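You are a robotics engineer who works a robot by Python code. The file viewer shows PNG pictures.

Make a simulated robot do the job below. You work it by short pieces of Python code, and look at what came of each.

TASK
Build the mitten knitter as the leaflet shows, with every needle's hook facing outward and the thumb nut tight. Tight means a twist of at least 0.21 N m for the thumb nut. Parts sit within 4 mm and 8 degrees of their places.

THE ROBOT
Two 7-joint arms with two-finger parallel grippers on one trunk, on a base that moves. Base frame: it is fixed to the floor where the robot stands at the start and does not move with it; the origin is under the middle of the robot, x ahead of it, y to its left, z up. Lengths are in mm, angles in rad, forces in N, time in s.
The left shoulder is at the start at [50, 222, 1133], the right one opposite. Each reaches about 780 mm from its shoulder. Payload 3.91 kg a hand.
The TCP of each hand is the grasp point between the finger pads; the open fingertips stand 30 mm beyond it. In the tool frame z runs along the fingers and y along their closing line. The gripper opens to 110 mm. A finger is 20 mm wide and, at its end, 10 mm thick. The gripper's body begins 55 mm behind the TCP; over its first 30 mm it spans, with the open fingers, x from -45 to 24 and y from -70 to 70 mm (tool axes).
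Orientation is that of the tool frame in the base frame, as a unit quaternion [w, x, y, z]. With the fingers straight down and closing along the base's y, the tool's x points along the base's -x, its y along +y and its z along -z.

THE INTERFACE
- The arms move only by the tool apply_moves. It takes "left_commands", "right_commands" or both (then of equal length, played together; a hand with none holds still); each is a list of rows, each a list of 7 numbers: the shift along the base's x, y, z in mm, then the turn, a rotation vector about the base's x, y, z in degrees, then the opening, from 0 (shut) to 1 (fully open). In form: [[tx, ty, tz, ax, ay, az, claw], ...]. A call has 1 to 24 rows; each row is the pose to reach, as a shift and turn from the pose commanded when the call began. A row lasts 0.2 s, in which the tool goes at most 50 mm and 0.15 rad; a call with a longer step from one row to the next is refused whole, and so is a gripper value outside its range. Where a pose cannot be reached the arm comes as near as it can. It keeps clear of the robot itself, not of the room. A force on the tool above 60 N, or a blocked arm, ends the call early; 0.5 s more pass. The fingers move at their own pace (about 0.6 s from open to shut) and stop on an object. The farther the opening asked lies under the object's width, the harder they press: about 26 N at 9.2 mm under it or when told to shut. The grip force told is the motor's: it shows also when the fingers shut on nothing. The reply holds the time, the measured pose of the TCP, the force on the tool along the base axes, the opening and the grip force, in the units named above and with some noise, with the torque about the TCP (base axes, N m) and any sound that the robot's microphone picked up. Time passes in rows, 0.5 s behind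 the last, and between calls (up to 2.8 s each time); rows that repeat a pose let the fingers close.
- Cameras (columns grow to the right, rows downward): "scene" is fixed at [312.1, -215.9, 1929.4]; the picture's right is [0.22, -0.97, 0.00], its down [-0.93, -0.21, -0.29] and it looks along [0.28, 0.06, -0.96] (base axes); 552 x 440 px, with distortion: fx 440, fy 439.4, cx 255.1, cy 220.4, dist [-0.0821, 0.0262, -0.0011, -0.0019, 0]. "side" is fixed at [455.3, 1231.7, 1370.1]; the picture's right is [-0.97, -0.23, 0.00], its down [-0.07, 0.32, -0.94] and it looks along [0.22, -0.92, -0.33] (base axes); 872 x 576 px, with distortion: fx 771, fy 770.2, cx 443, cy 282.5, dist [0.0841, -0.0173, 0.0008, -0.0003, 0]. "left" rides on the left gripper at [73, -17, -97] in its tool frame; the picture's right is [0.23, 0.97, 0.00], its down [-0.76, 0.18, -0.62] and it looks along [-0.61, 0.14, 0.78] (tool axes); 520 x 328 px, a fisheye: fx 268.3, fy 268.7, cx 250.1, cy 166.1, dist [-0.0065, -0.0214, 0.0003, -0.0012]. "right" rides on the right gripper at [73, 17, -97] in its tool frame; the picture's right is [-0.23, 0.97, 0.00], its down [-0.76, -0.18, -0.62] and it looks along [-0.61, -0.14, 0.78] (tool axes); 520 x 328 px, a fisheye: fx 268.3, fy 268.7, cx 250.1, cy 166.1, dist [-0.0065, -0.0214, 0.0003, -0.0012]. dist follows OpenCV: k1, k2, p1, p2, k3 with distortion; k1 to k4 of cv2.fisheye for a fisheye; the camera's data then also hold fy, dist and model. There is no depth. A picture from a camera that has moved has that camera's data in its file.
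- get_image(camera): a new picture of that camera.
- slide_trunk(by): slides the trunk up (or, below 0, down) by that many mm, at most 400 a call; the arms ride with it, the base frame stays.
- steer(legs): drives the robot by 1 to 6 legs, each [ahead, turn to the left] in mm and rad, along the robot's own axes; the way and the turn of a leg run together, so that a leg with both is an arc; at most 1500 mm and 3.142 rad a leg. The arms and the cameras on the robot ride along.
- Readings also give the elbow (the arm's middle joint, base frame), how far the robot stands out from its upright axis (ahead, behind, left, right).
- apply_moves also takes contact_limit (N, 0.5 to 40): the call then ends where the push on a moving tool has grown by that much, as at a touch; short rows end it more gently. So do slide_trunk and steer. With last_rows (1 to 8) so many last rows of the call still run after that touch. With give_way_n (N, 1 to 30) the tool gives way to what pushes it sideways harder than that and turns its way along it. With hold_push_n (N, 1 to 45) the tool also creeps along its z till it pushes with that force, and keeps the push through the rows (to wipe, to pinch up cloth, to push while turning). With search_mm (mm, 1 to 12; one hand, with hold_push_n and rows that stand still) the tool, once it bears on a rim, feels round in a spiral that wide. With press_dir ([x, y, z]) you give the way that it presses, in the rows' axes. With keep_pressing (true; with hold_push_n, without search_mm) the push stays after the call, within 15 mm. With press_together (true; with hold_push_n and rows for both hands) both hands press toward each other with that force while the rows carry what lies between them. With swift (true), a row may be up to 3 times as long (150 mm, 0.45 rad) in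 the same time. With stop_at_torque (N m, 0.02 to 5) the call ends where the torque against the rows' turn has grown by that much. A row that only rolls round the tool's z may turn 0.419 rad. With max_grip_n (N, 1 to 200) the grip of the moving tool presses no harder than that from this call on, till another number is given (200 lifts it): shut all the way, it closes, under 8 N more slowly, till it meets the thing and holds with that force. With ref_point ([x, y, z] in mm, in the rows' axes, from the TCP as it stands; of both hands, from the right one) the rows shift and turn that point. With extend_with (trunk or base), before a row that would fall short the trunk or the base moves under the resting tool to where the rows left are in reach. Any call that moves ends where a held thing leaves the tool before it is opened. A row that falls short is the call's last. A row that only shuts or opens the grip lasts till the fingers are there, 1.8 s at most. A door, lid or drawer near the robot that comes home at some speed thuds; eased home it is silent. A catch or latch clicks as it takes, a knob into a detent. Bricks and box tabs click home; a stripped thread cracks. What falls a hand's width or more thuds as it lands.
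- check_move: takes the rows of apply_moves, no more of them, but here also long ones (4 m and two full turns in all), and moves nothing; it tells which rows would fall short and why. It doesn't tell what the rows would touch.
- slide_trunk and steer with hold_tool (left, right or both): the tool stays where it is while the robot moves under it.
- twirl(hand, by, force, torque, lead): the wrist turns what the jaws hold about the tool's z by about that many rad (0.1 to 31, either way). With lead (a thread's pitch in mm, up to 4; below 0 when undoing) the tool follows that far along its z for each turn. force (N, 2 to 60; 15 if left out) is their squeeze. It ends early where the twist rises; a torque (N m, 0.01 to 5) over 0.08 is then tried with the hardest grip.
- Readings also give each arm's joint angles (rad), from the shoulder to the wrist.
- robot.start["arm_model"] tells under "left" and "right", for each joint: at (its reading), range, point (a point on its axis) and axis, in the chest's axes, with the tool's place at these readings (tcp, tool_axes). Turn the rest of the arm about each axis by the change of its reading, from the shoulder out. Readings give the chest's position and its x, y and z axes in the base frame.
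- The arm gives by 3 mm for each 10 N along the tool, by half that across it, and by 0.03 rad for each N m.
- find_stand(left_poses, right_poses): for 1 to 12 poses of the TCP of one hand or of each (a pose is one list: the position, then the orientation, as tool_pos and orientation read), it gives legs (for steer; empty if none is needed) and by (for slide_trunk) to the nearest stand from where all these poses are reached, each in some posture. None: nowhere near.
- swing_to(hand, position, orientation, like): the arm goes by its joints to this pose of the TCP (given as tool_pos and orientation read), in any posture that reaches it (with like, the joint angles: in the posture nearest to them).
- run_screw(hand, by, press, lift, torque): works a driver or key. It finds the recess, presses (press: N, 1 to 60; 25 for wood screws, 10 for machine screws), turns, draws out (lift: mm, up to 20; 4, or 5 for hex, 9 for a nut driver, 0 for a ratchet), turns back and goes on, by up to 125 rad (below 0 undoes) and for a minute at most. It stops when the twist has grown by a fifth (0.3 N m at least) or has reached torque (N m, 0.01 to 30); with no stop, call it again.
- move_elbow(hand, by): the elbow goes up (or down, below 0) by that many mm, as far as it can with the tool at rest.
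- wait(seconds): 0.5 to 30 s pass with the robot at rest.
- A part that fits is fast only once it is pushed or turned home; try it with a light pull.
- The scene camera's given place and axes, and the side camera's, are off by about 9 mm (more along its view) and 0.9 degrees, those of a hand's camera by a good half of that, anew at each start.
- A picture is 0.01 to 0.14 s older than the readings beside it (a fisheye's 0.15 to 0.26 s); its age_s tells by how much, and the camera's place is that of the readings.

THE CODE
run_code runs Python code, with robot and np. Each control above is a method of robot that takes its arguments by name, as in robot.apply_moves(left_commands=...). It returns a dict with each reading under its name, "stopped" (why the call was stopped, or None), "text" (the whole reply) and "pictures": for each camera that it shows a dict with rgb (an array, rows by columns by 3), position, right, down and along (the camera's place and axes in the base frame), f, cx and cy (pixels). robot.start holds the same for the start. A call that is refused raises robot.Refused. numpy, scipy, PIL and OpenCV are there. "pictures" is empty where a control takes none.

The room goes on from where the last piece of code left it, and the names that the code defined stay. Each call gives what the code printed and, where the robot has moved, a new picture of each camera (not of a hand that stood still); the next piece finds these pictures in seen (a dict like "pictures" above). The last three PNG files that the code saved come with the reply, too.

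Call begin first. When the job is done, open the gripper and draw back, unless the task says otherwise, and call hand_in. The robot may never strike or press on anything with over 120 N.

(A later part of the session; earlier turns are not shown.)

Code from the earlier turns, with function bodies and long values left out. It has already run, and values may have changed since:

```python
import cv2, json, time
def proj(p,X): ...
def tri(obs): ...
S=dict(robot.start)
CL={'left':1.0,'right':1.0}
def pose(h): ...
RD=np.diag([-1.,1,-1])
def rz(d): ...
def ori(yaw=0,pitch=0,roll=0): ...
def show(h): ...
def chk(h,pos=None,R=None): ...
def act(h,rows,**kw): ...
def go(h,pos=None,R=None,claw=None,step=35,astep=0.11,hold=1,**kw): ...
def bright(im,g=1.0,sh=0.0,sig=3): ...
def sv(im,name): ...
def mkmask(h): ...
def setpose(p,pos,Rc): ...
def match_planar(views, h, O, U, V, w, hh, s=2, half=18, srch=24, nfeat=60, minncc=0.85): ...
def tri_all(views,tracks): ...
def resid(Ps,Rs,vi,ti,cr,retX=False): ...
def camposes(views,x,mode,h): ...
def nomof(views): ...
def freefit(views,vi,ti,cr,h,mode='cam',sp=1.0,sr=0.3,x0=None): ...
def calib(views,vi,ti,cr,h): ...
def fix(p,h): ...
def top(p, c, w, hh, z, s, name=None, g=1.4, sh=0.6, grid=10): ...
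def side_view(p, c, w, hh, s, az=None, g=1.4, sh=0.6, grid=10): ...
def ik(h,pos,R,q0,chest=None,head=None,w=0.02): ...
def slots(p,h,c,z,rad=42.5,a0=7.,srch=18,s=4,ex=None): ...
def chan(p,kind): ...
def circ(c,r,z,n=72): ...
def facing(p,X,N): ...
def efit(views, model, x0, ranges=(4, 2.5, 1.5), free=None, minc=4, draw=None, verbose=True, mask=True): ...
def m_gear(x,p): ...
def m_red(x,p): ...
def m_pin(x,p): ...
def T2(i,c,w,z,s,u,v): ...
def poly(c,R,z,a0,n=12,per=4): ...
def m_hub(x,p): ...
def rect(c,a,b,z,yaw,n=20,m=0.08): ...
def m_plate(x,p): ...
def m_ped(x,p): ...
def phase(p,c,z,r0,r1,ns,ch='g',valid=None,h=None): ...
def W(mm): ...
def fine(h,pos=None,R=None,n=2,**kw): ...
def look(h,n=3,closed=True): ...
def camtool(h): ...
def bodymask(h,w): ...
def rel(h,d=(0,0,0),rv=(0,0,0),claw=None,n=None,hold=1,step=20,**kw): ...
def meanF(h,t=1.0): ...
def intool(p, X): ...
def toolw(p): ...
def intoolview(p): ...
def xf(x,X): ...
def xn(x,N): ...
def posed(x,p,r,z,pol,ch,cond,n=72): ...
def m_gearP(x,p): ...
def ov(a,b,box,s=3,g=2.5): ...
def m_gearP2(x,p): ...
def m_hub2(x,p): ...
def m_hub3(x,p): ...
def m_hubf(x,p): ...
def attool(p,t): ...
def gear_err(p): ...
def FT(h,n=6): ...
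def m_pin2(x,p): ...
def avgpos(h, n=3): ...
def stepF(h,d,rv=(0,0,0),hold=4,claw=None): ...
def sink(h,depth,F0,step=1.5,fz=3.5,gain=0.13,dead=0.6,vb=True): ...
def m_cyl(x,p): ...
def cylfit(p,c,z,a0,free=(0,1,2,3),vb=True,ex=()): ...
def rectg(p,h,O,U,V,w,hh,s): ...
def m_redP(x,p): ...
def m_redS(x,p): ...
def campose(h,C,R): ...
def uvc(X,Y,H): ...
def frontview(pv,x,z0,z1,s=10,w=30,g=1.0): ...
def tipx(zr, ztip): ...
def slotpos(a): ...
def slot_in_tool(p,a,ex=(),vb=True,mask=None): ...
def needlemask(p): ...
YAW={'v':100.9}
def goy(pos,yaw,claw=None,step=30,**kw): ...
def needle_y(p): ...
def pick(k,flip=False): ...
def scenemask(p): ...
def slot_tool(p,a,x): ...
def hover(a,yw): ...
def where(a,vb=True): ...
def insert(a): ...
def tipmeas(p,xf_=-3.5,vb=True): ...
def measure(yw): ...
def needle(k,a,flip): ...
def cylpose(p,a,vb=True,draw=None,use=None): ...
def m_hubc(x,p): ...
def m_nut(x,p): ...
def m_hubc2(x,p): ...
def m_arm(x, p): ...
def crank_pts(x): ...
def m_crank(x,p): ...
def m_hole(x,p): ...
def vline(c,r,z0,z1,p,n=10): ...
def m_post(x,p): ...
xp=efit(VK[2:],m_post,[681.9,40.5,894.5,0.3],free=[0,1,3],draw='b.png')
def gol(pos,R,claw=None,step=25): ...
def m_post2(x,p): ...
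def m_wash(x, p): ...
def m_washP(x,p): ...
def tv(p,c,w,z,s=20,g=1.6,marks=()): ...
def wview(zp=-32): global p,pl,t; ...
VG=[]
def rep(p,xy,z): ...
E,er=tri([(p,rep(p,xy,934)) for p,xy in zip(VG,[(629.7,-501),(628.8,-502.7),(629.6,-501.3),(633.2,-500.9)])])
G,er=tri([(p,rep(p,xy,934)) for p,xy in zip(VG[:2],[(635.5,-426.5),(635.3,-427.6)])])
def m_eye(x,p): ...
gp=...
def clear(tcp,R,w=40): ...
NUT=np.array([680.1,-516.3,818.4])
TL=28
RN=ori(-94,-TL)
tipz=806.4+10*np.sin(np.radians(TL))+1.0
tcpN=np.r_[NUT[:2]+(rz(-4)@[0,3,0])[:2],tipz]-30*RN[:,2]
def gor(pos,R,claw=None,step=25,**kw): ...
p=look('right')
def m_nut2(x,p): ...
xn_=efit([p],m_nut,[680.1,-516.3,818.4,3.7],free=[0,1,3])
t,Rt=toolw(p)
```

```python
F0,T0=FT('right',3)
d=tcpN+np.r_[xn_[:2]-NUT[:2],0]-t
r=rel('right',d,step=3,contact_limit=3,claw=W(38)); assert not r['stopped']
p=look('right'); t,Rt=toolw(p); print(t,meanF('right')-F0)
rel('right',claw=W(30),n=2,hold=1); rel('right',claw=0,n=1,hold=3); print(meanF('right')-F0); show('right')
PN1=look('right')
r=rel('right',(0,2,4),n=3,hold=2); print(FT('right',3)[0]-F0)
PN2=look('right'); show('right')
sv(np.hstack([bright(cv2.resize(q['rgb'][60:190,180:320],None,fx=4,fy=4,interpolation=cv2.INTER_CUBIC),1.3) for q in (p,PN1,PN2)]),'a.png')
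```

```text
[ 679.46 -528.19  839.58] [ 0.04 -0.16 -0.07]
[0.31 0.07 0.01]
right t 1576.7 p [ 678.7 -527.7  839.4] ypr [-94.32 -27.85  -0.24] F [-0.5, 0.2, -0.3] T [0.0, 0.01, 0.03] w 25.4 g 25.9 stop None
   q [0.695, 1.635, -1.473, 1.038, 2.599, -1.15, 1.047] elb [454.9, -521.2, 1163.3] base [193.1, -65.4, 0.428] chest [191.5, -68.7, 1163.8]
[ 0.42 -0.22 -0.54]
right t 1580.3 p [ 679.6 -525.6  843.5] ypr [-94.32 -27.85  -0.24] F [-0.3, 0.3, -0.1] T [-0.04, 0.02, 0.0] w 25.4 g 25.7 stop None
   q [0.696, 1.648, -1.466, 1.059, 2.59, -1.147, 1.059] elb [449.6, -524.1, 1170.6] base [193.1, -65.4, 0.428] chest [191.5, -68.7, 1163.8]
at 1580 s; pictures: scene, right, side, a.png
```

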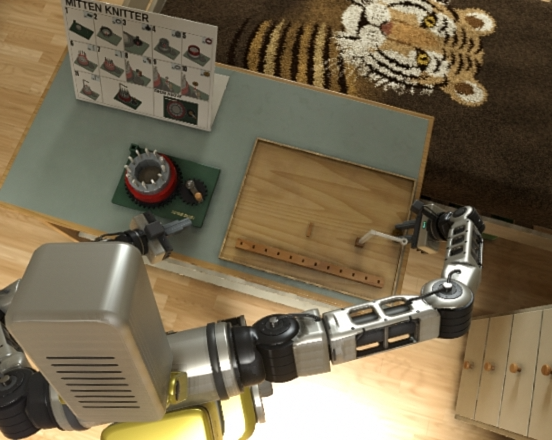

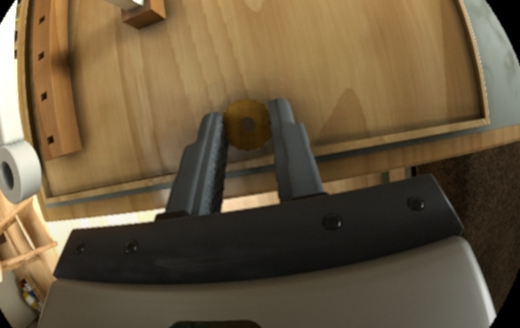

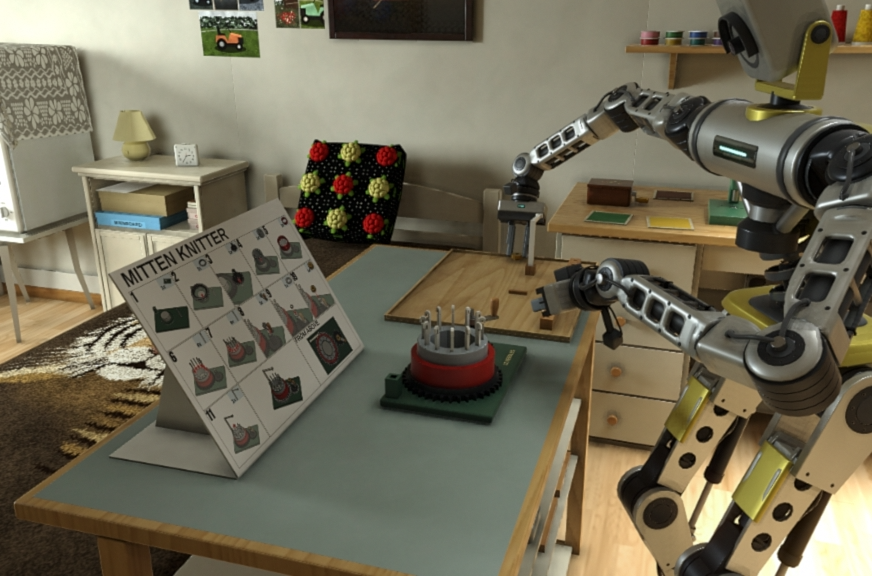

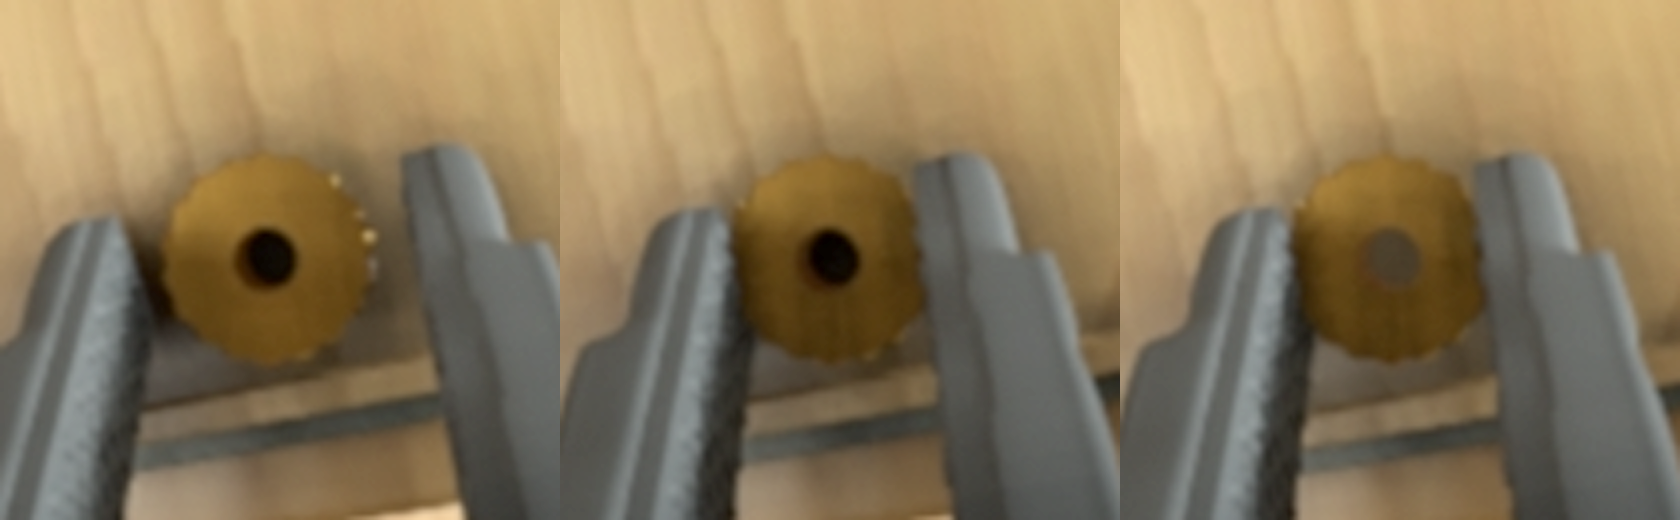

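```python
r=rel('right',(85,0,2),step=10,contact_limit=4); assert not r['stopped']
r=rel('right',(0,130,0),step=15); assert not r['stopped']
F0,T0=FT('right',3)
ok,done,dF,tot=sink('right',10,F0,step=0.8,fz=1.5,dead=0.8); print(ok,done,dF); assert not ok
rel('right',(0,0,0.4),n=1,hold=1); rel('right',claw=W(31),n=2,hold=1); rel('right',claw=W(44),n=1,hold=2)
r=rel('right',(0,0,30),step=6,contact_limit=3); assert not r['stopped']
p=look('right'); t,Rt=toolw(p); n0=t+30*Rt[:,2]+[0,-3,0]
xn_=efit([p],m_nut,[n0[0],n0[1],818.4,3.9],free=[0,1,3],ranges=(6,3,1.5))
gor(np.r_[xn_[:2],905],ori(-94)); YAW['v']=-94
goy(np.r_[xn_[:2],905],-18)
p2=look('right'); xn_=efit([p,p2],m_nut,xn_,draw='b.png'); show('right')
```

```text
6.4 [ 764.1 -396.6  838.2] [0.21 0.52 1.6 ] [ 0.04 -0.02  0.  ]
False 6.3999999999999995 [0.21 0.52 1.6 ]
fit [ 765.68 -383.71  818.4     3.7 ] n 72 med 0.21
fit [ 765.55 -383.72  819.1     3.91] n 142 med 0.23
right t 1606.4 p [ 766.7 -382.9  906.7] ypr [-17.95   0.23   0.04] F [-0.4, 0.0, -0.6] T [-0.02, 0.03, 0.02] w 43.9 g 0.0 stop None
   q [1.045, 1.419, -1.19, 1.461, 1.51, -1.419, 0.77] elb [501.0, -492.0, 1139.1] base [193.1, -65.4, 0.428] chest [191.4, -68.6, 1163.8]
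at 1606 s; pictures: scene, right, side, b.png
```

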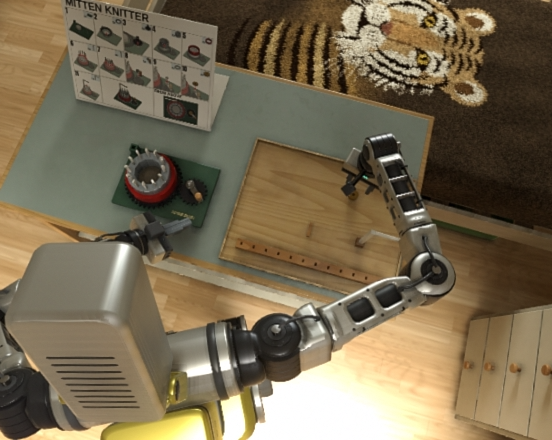

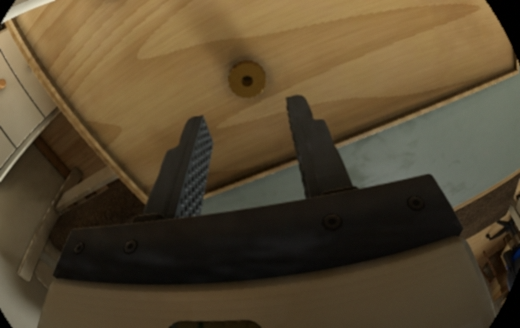

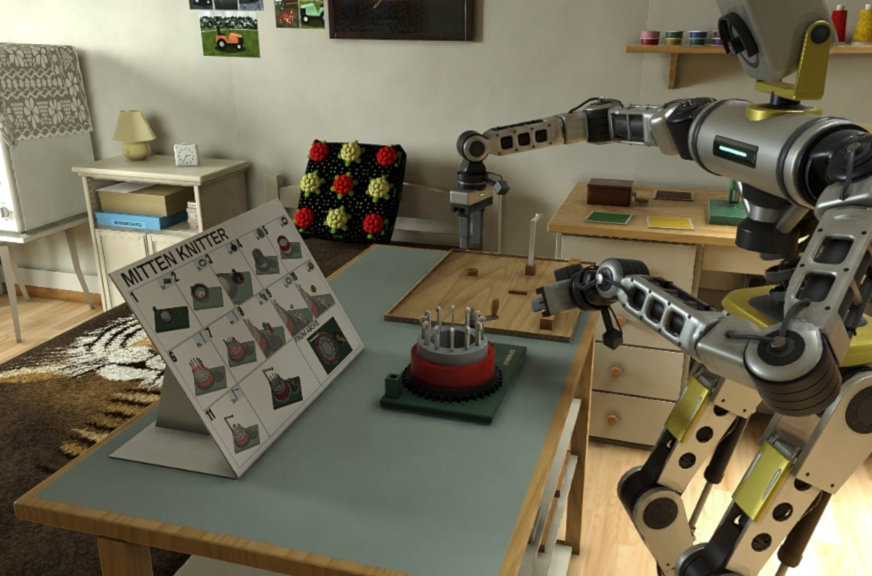

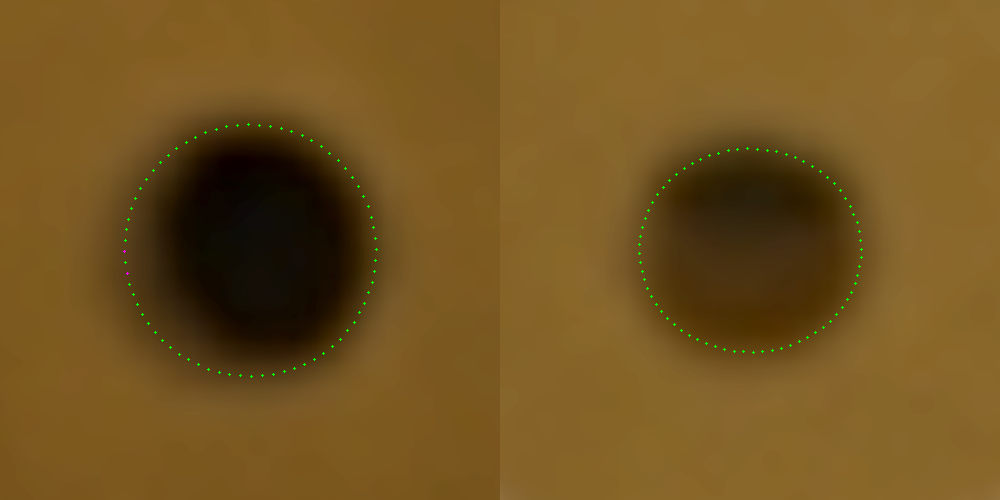

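```python
def m_nut3(x,p):
    X2,N2=circ(x[:2],x[3],x[2]); X,N=circ(x[:2],x[4],x[2]); 
    return [(X2,N2,1,'r',np.ones(len(X2),bool)),(X,N,1,'b',facing(p,X,N)<-0.05)]
goy(np.r_[xn_[:2],862],-18,claw=W(38),step=12)
p=look('right'); x_=efit([p],m_nut3,np.r_[xn_[:2],818.4,3.9,13.8],free=[0,1,3,4]); t,Rt=toolw(p)
F0,T0=FT('right',3)
r=rel('right',np.r_[x_[:2]-t[:2],839-t[2]],step=4,contact_limit=3); assert not r['stopped']
ok,done,dF,tot=sink('right',5,F0,step=0.6,fz=1.0); print(ok,done,dF); assert not ok
PF=look('right',4); zf=-30+dF[2]*0.0
xt=efit([intoolview(PF)],m_nut3,[0,0,-18,3.9,13.8],free=[0,1,3,4],mask=False,draw='b.png'); print(toolw(PF)[0])
xt2=efit([intoolview(PF)],m_nut3,[0,0,-18,3.9,13.8],free=[0,1,2,3],mask=False)
sv(tv(PF,(0,0),44,-18,18,g=1.2,marks=[(xt[0],xt[1],14),(xt[0],xt[1],4.2)]),'a.png')
```

```text
fit [ 765.   -384.51  818.4     4.21   13.64] n 110 med 0.17
  3.0 [ 765.  -382.5  835.9] [ 0.09 -0.23  1.17] [-0.02 -0.05 -0.01]
False 3.0 [ 0.09 -0.23  1.17]
fit [  0.17  -1.22 -18.     4.22  13.55] n 105 med 0.2
[ 765.32 -383.16  836.5 ]
fit [  1.49  -1.58 -20.2    4.3   13.8 ] n 105 med 0.2
at 1617 s; pictures: scene, right, side, b.png, a.png
```

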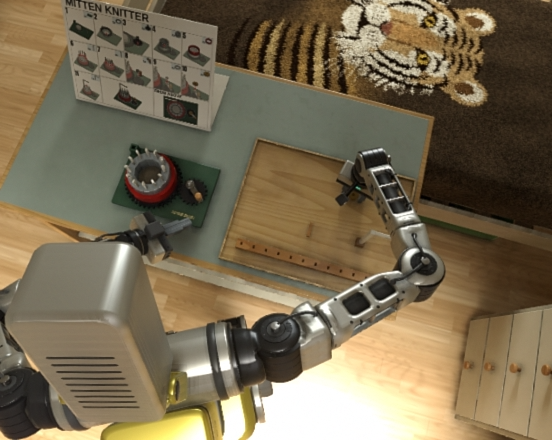

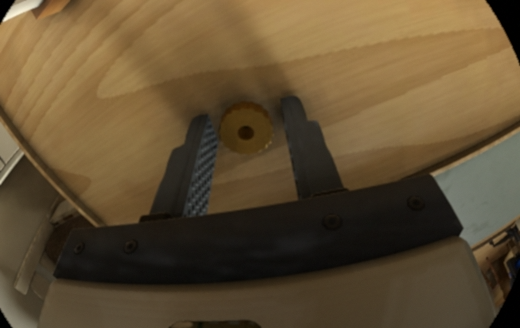

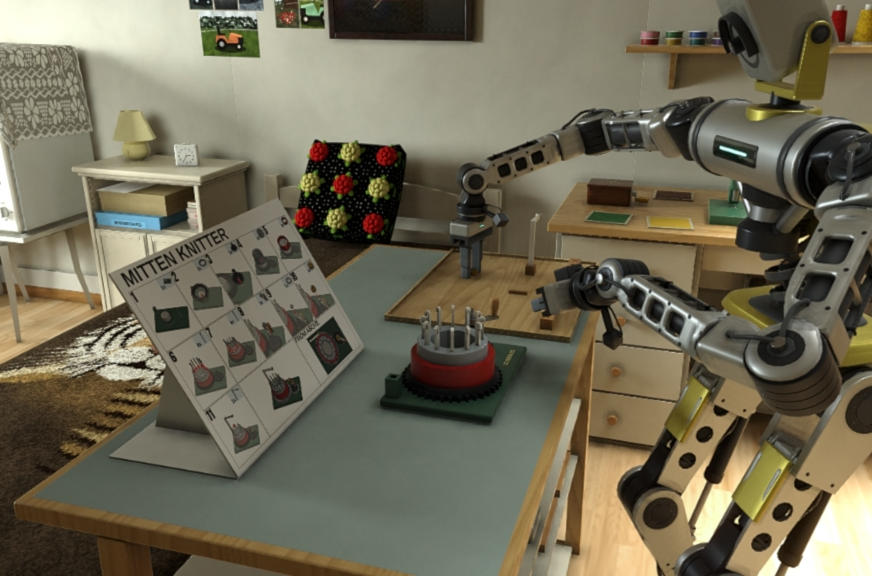

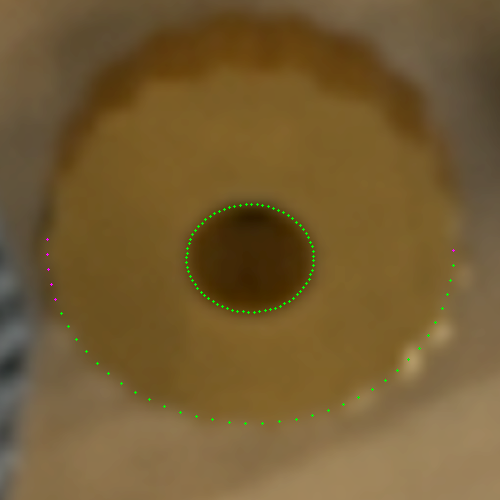

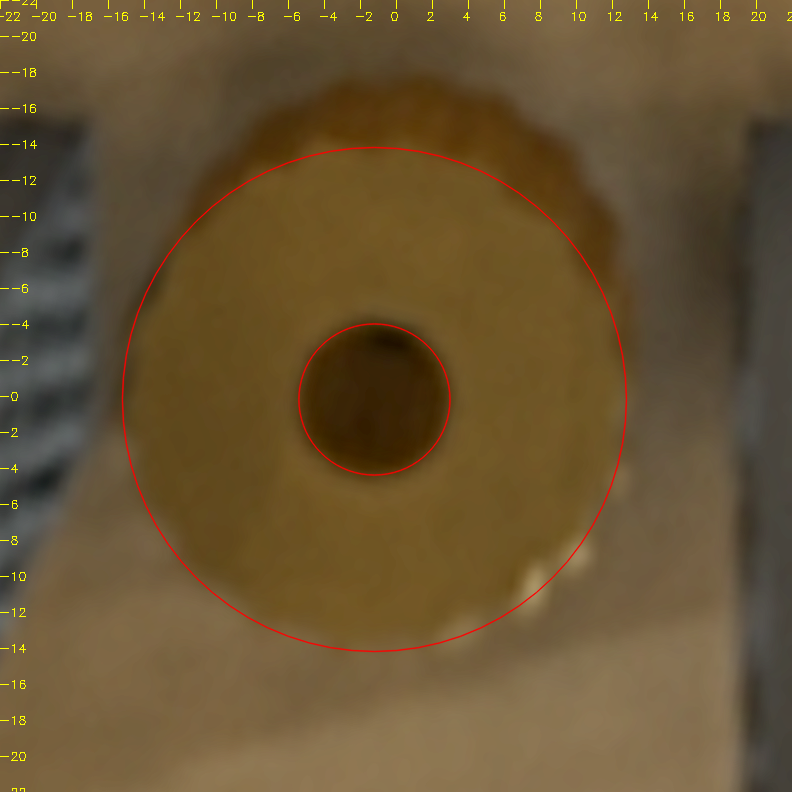

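```python
rel('right',rz(-18)@[0.2,-0.7,1.8],n=1,hold=2)
p=look('right',3); print(toolw(p)[0]); ZNT=-18-(toolw(p)[0][2]-toolw(PF)[0][2])
xt=efit([intoolview(p)],m_nut3,[0,0,ZNT,4.2,13.55],free=[0,1],mask=False)
rel('right',claw=W(30),n=2,hold=1); rel('right',claw=0,n=1,hold=3); print(meanF('right')-F0); show('right')
rel('right',(0,0,10),step=3)
PN3=look('right',3); xt=efit([intoolview(PN3)],m_hole,[0,0,ZNT,4.2],free=[0,1,3],mask=False)
gol((535,35,902),ori(-42,62))
goy((750,-350,980),0,step=20)
goy((720,-100,990),110,step=25)
goy(np.r_[xp[:2],975],162,step=20)
goy(np.r_[xp[:2],936],162,step=8,contact_limit=3)
pl=look('left',4); p=look('right'); t,Rt=toolw(p); print(t,pl['position'])
A1=side_view(pl,(681.2,43,900),60,60,12,g=1.8)
goy(np.r_[xp[:2],936],72); pl2=look('left',4); p2=look('right'); print(toolw(p2)[0])
sv(np.hstack([A1,side_view(pl2,(681.2,43,900),60,60,12,g=1.8)]),'a.png'); show('right')
```

```text
[ 766.13 -384.35  836.61]
fit [ -0.76   0.33 -18.1    4.2   13.55] n 108 med 0.18
[-0.15 -0.06 -0.18]
right t 1621.7 p [ 766.3 -384.5  835.7] ypr [-17.95  -0.32  -0.17] F [0.6, 0.2, 1.0] T [-0.01, 0.0, 0.02] w 26.9 g 26.1 stop None
   q [0.925, 1.349, -1.237, 1.372, 1.496, -1.257, 0.752] elb [511.6, -481.4, 1119.6] base [193.1, -65.4, 0.428] chest [191.5, -68.7, 1163.8]
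fit [ -0.69  -0.23 -18.1    4.21] n 63 med 0.13
[683.49  41.02 936.77] [441.37 101.63 884.51]
[681.01  39.59 936.49]
right t 1639.8 p [680.9  39.1 935.9] ypr [71.77 -0.19  0.13] F [0.6, -0.5, -0.2] T [-0.03, -0.01, 0.0] w 26.9 g 25.8 stop None
   q [1.237, 0.424, -1.199, 1.484, 1.243, -1.765, 0.143] elb [616.7, -238.0, 1076.0] base [193.1, -65.4, 0.428] chest [190.4, -68.2, 1162.3]
at 1640 s; pictures: scene, right, left, side, a.png
```

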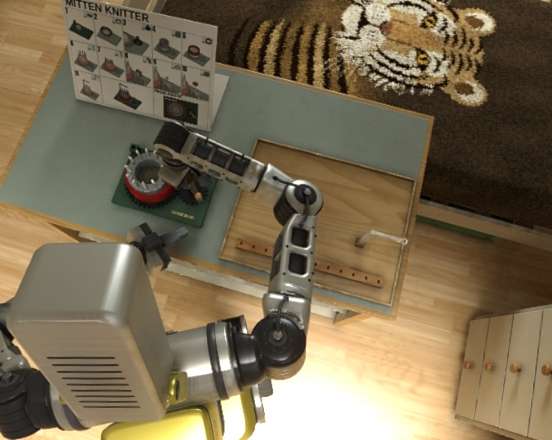

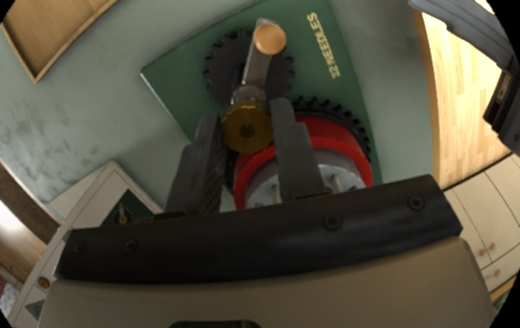

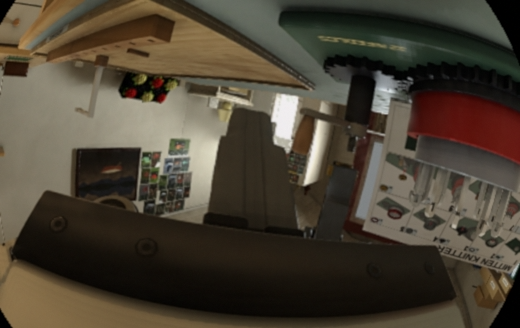

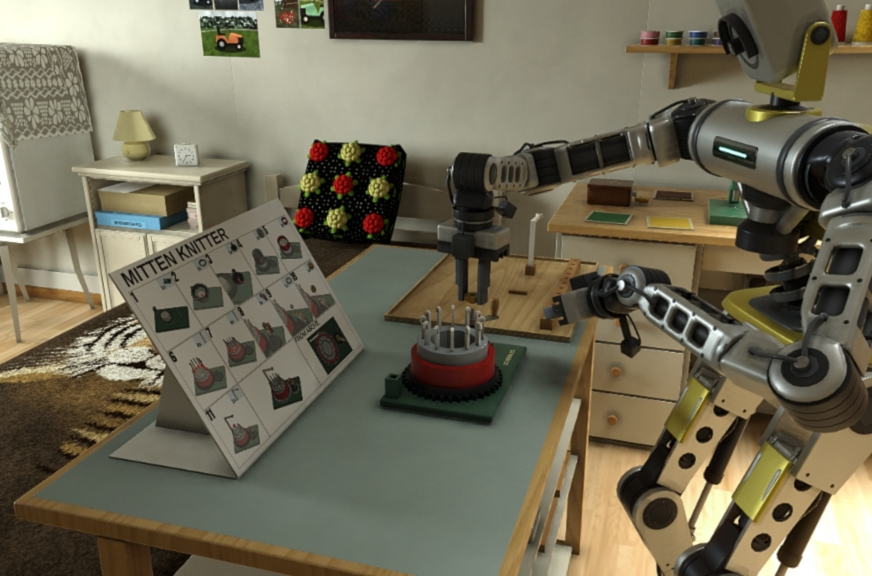

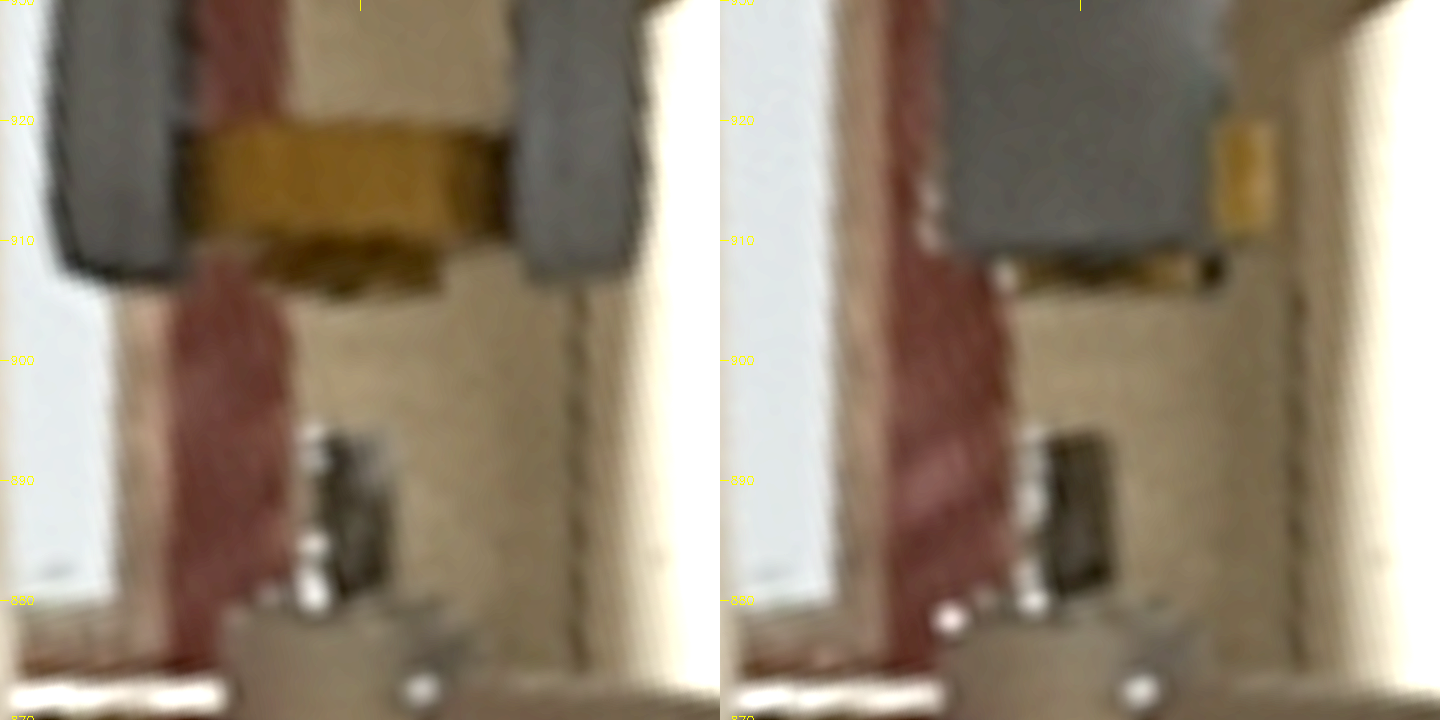

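```python
HN=np.array([-1.0,-0.2]); PST=np.array([682.2,40.8])
tg=PST-(rz(162)@np.r_[HN,0])[:2]
goy(np.r_[tg,934],162)
def nview(name='a.png',zc=895):
    global pl,p,t
    pl=look('left',4); p=look('right',3); t,Rt=toolw(p); print('t',t,'read',pose('right')[0])
    sv(np.hstack([side_view(pl,(681.2,43,zc),50,50,14,g=1.8),bright(cv2.resize(p['rgb'][20:195,160:335],None,fx=4,fy=4,interpolation=cv2.INTER_CUBIC),1.6)]),name)
p=look('right'); t,Rt=toolw(p); print(t,tg)
rel('right',np.r_[tg-t[:2],927.5-t[2]],n=3,hold=2)
nview()
```

```text
[681.6   41.28 934.33] [681.19  40.92]
t [681.67  41.3  928.88] read [681.8  42.  929.1]
at 1646 s; pictures: scene, right, side, a.png
```

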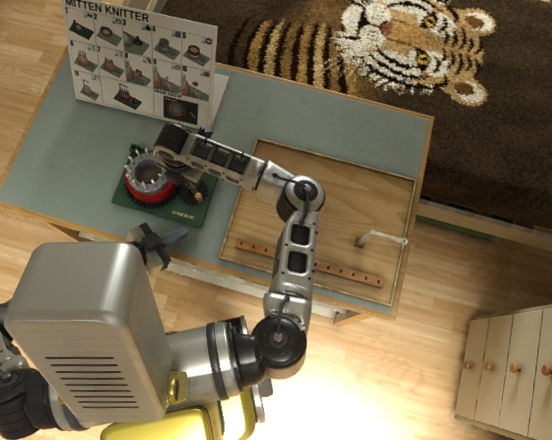

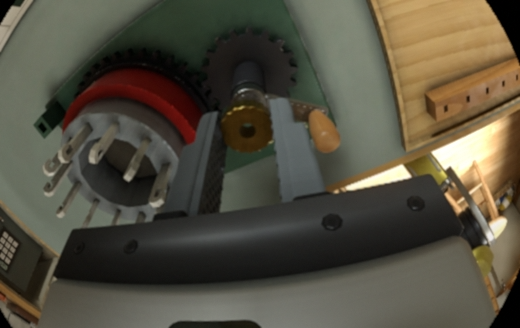

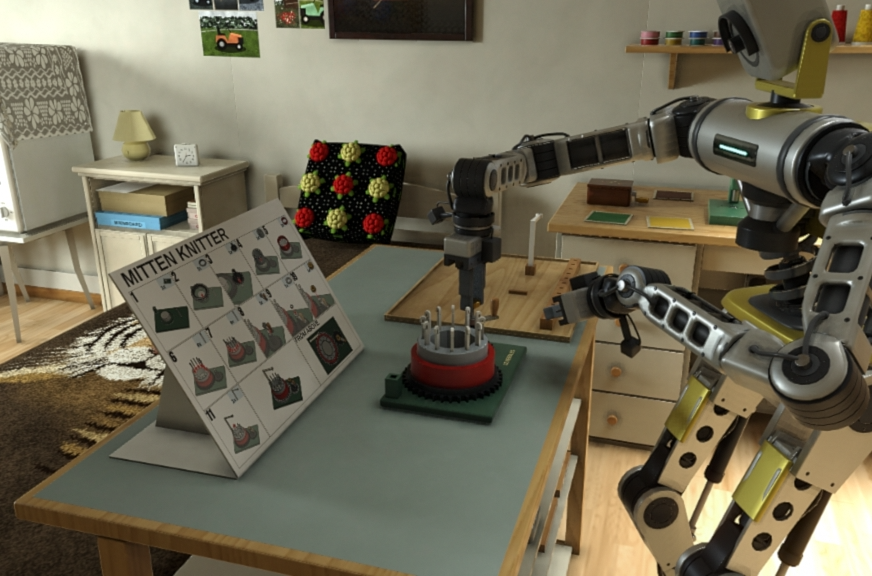

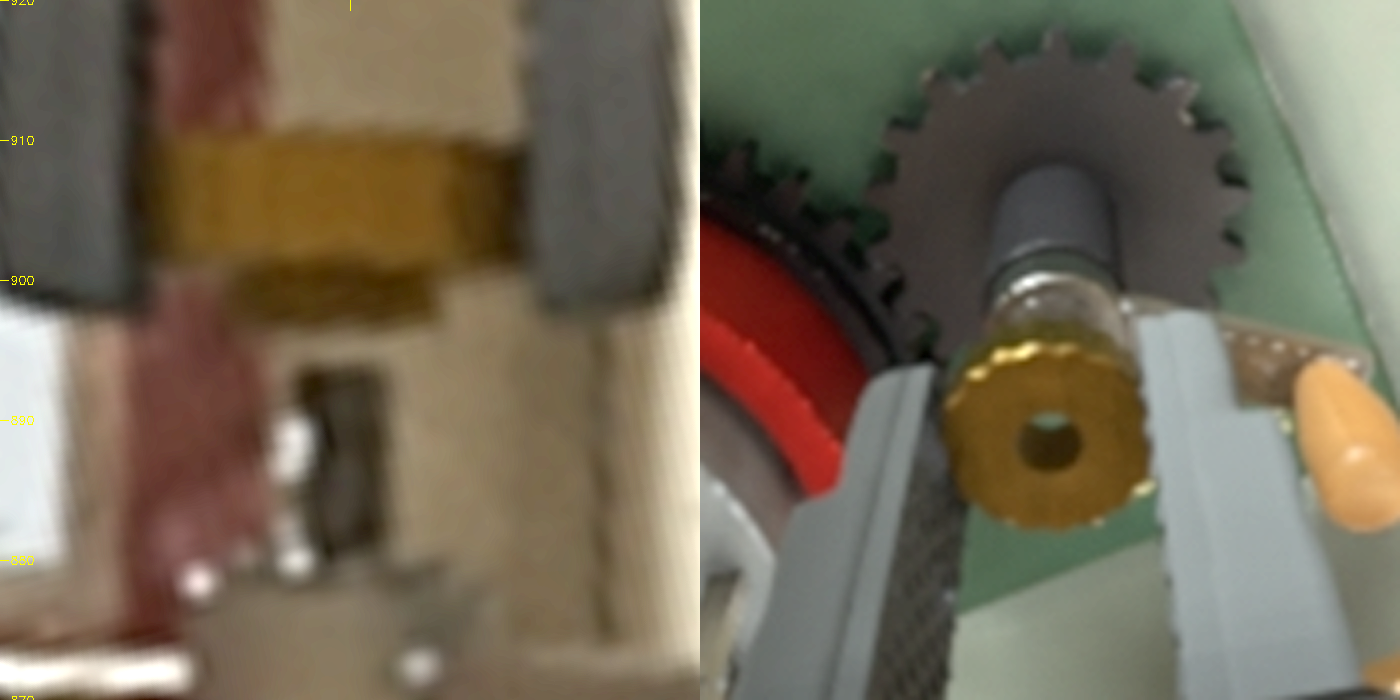

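```python
F0,T0=FT('right',4); print(F0,T0)
ok,done,dF,tot=sink('right',9,F0,step=0.6,fz=2.5,dead=0.5); print(ok,done,dF,tot)
nview()
```

```text
[ 0.02  0.12 -0.45] [-0.01  0.    0.01]
  9.0 [680.9  41.5 918.5] [ 0.09 -0.23  0.02] [ 0.03 -0.02 -0.02]
True 8.999999999999998 [ 0.09 -0.23  0.02] [0. 0.]
t [681.03  40.58 919.2 ] read [680.9  41.5 918.5]
at 1665 s; pictures: scene, right, side, a.png
```

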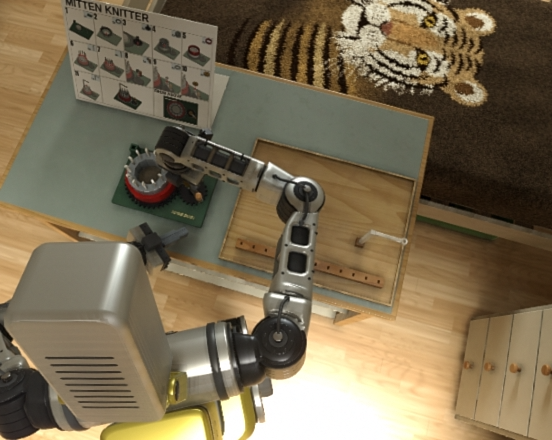

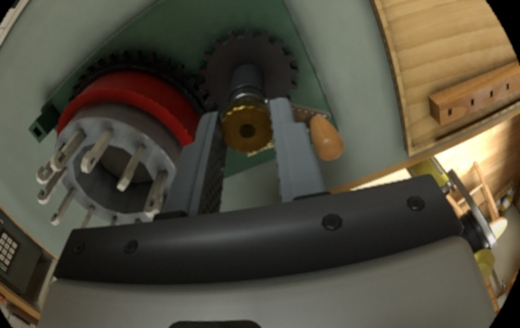

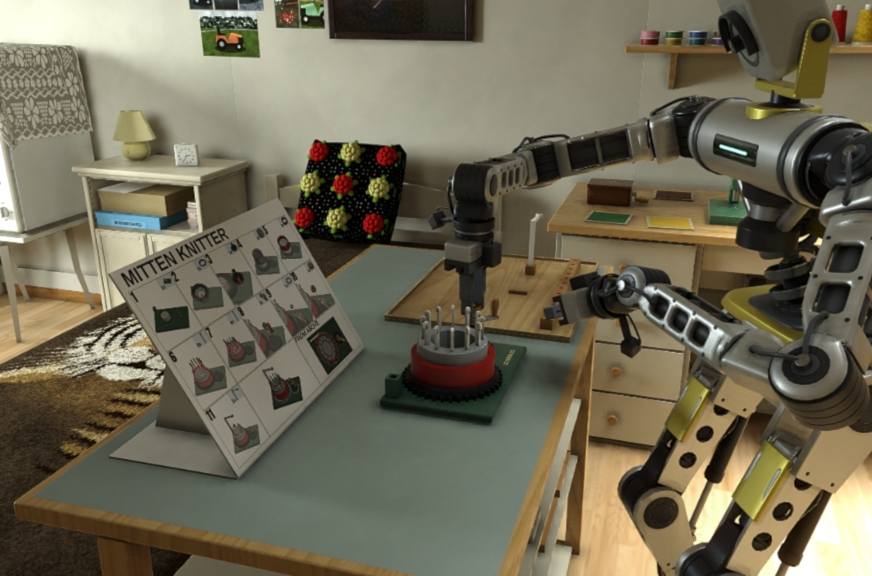

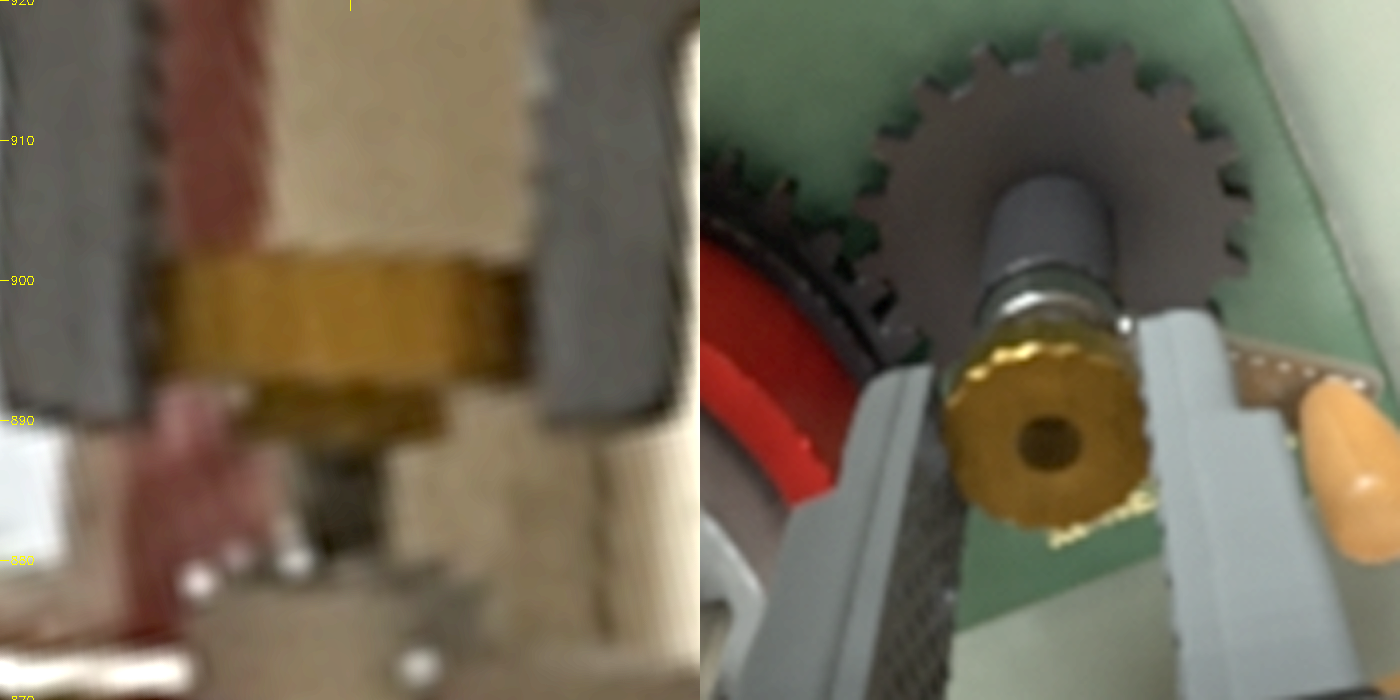

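```python
ok,done,dF,tot=sink('right',10,F0,step=0.6,fz=2.5,dead=0.5); print(ok,done,dF,tot)
nview(zc=888)
```

```text
3.0 [681.6  40.8 915.7] [ 0.73  0.42 -0.73] [ 0.   -0.01 -0.01]
  4.8 [681.6  40.8 915.6] [ 0.29 -0.3   3.  ] [-0.03  0.03  0.01]
False 4.8 [ 0.29 -0.3   3.  ] [0.1  0.05]
t [681.56  40.56 915.32] read [681.6  40.8 915.6]
at 1675 s; pictures: scene, right, side, a.png
```

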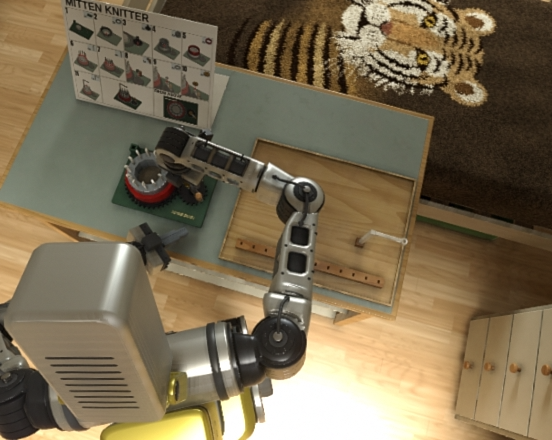

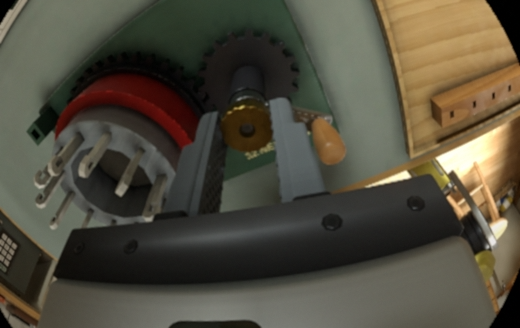

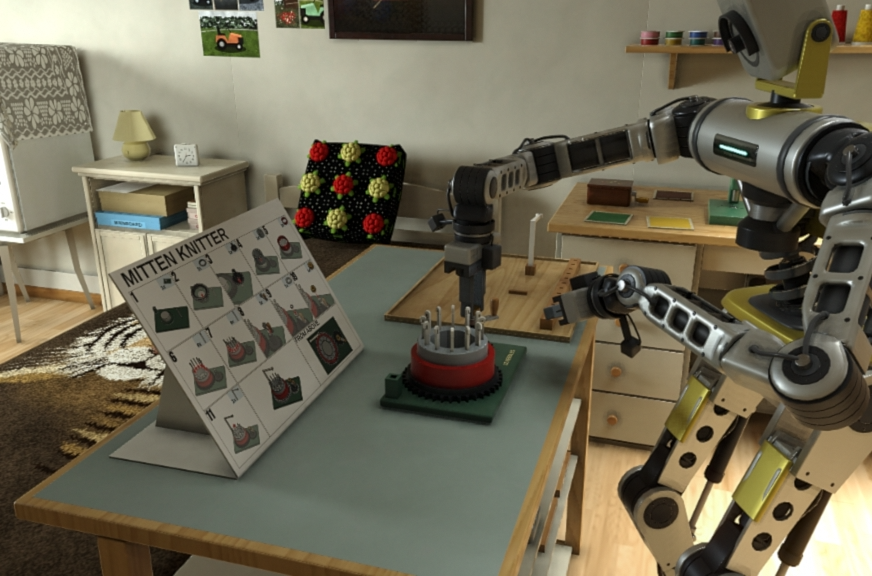

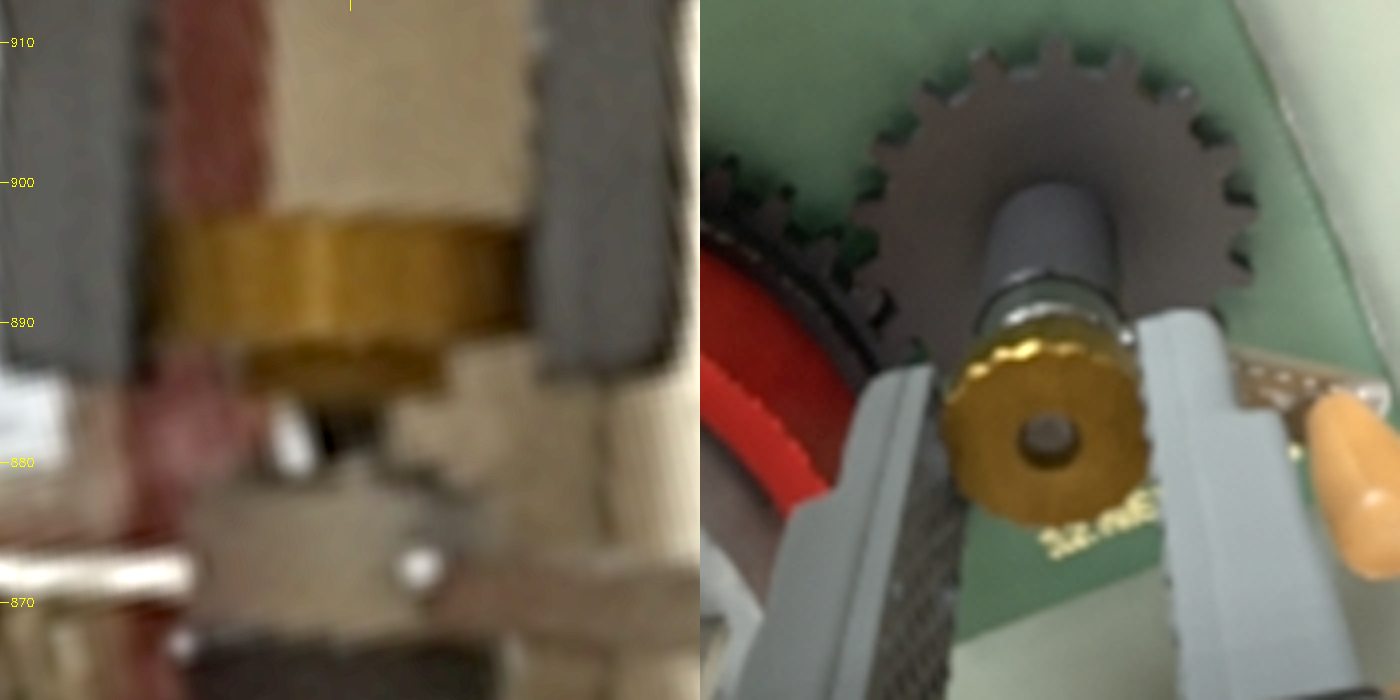

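```python
def turn(deg,push=3,tq=0.1,ref=None,per=7.5):
    n=int(np.ceil(abs(deg)/per)); rows=[[0,0,0,0,0,deg*(i+1)/n,CL['right']] for i in range(n)]; rows+=[rows[-1]]*2
    kw=dict(stop_at_torque=tq)
    if push: kw['hold_push_n']=push
    if ref is not None: kw['ref_point']=[float(v) for v in ref]
    r=act('right',rows,**kw); Rr=pose('right')[1]@RD.T; y=np.degrees(np.arctan2(Rr[1,0],Rr[0,0])); YAW['v']+=((y-(YAW['v']+deg))+180)%360-180+deg
    F,T=FT('right',2); print('yaw',round(YAW['v'],1),pose('right')[0],'F',F-F0,'T',T-T0,r['stopped'],[l for l in r['text'].split('\n') if 'sound' in l.lower()])
    return r
for k in range(3):
    r=turn(-80,ref=rz(YAW['v'])@[-0.8,-0.1,0])
    if r['stopped']: break
nview(zc=888); show('right')
```

```text
yaw 82.1 [682.9  40.8 915.4] F [ 0.34 -0.2   2.92] T [-0.01 -0.    0.03] None []
yaw 2.1 [683.   40.9 914.6] F [-2.57 -1.11  3.32] T [0.06 0.   0.04] None []
yaw -78.0 [682.5  40.7 914.5] F [ 0.62 -0.94  3.15] T [ 0.03 -0.    0.01] None []
t [682.61  40.32 914.24] read [682.5  40.7 914.5]
right t 1687.7 p [682.5  40.7 914.5] ypr [-77.98  -0.02  -0.16] F [0.9, 0.1, 1.8] T [0.02, -0.02, 0.01] w 26.8 g 26.2 stop None
   q [0.904, 0.236, -0.738, 1.464, 0.778, -2.0, 2.548] elb [569.7, -205.8, 998.0] base [193.1, -65.4, 0.428] chest [190.9, -67.8, 1166.2]
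at 1688 s; pictures: scene, right, side, a.png
```

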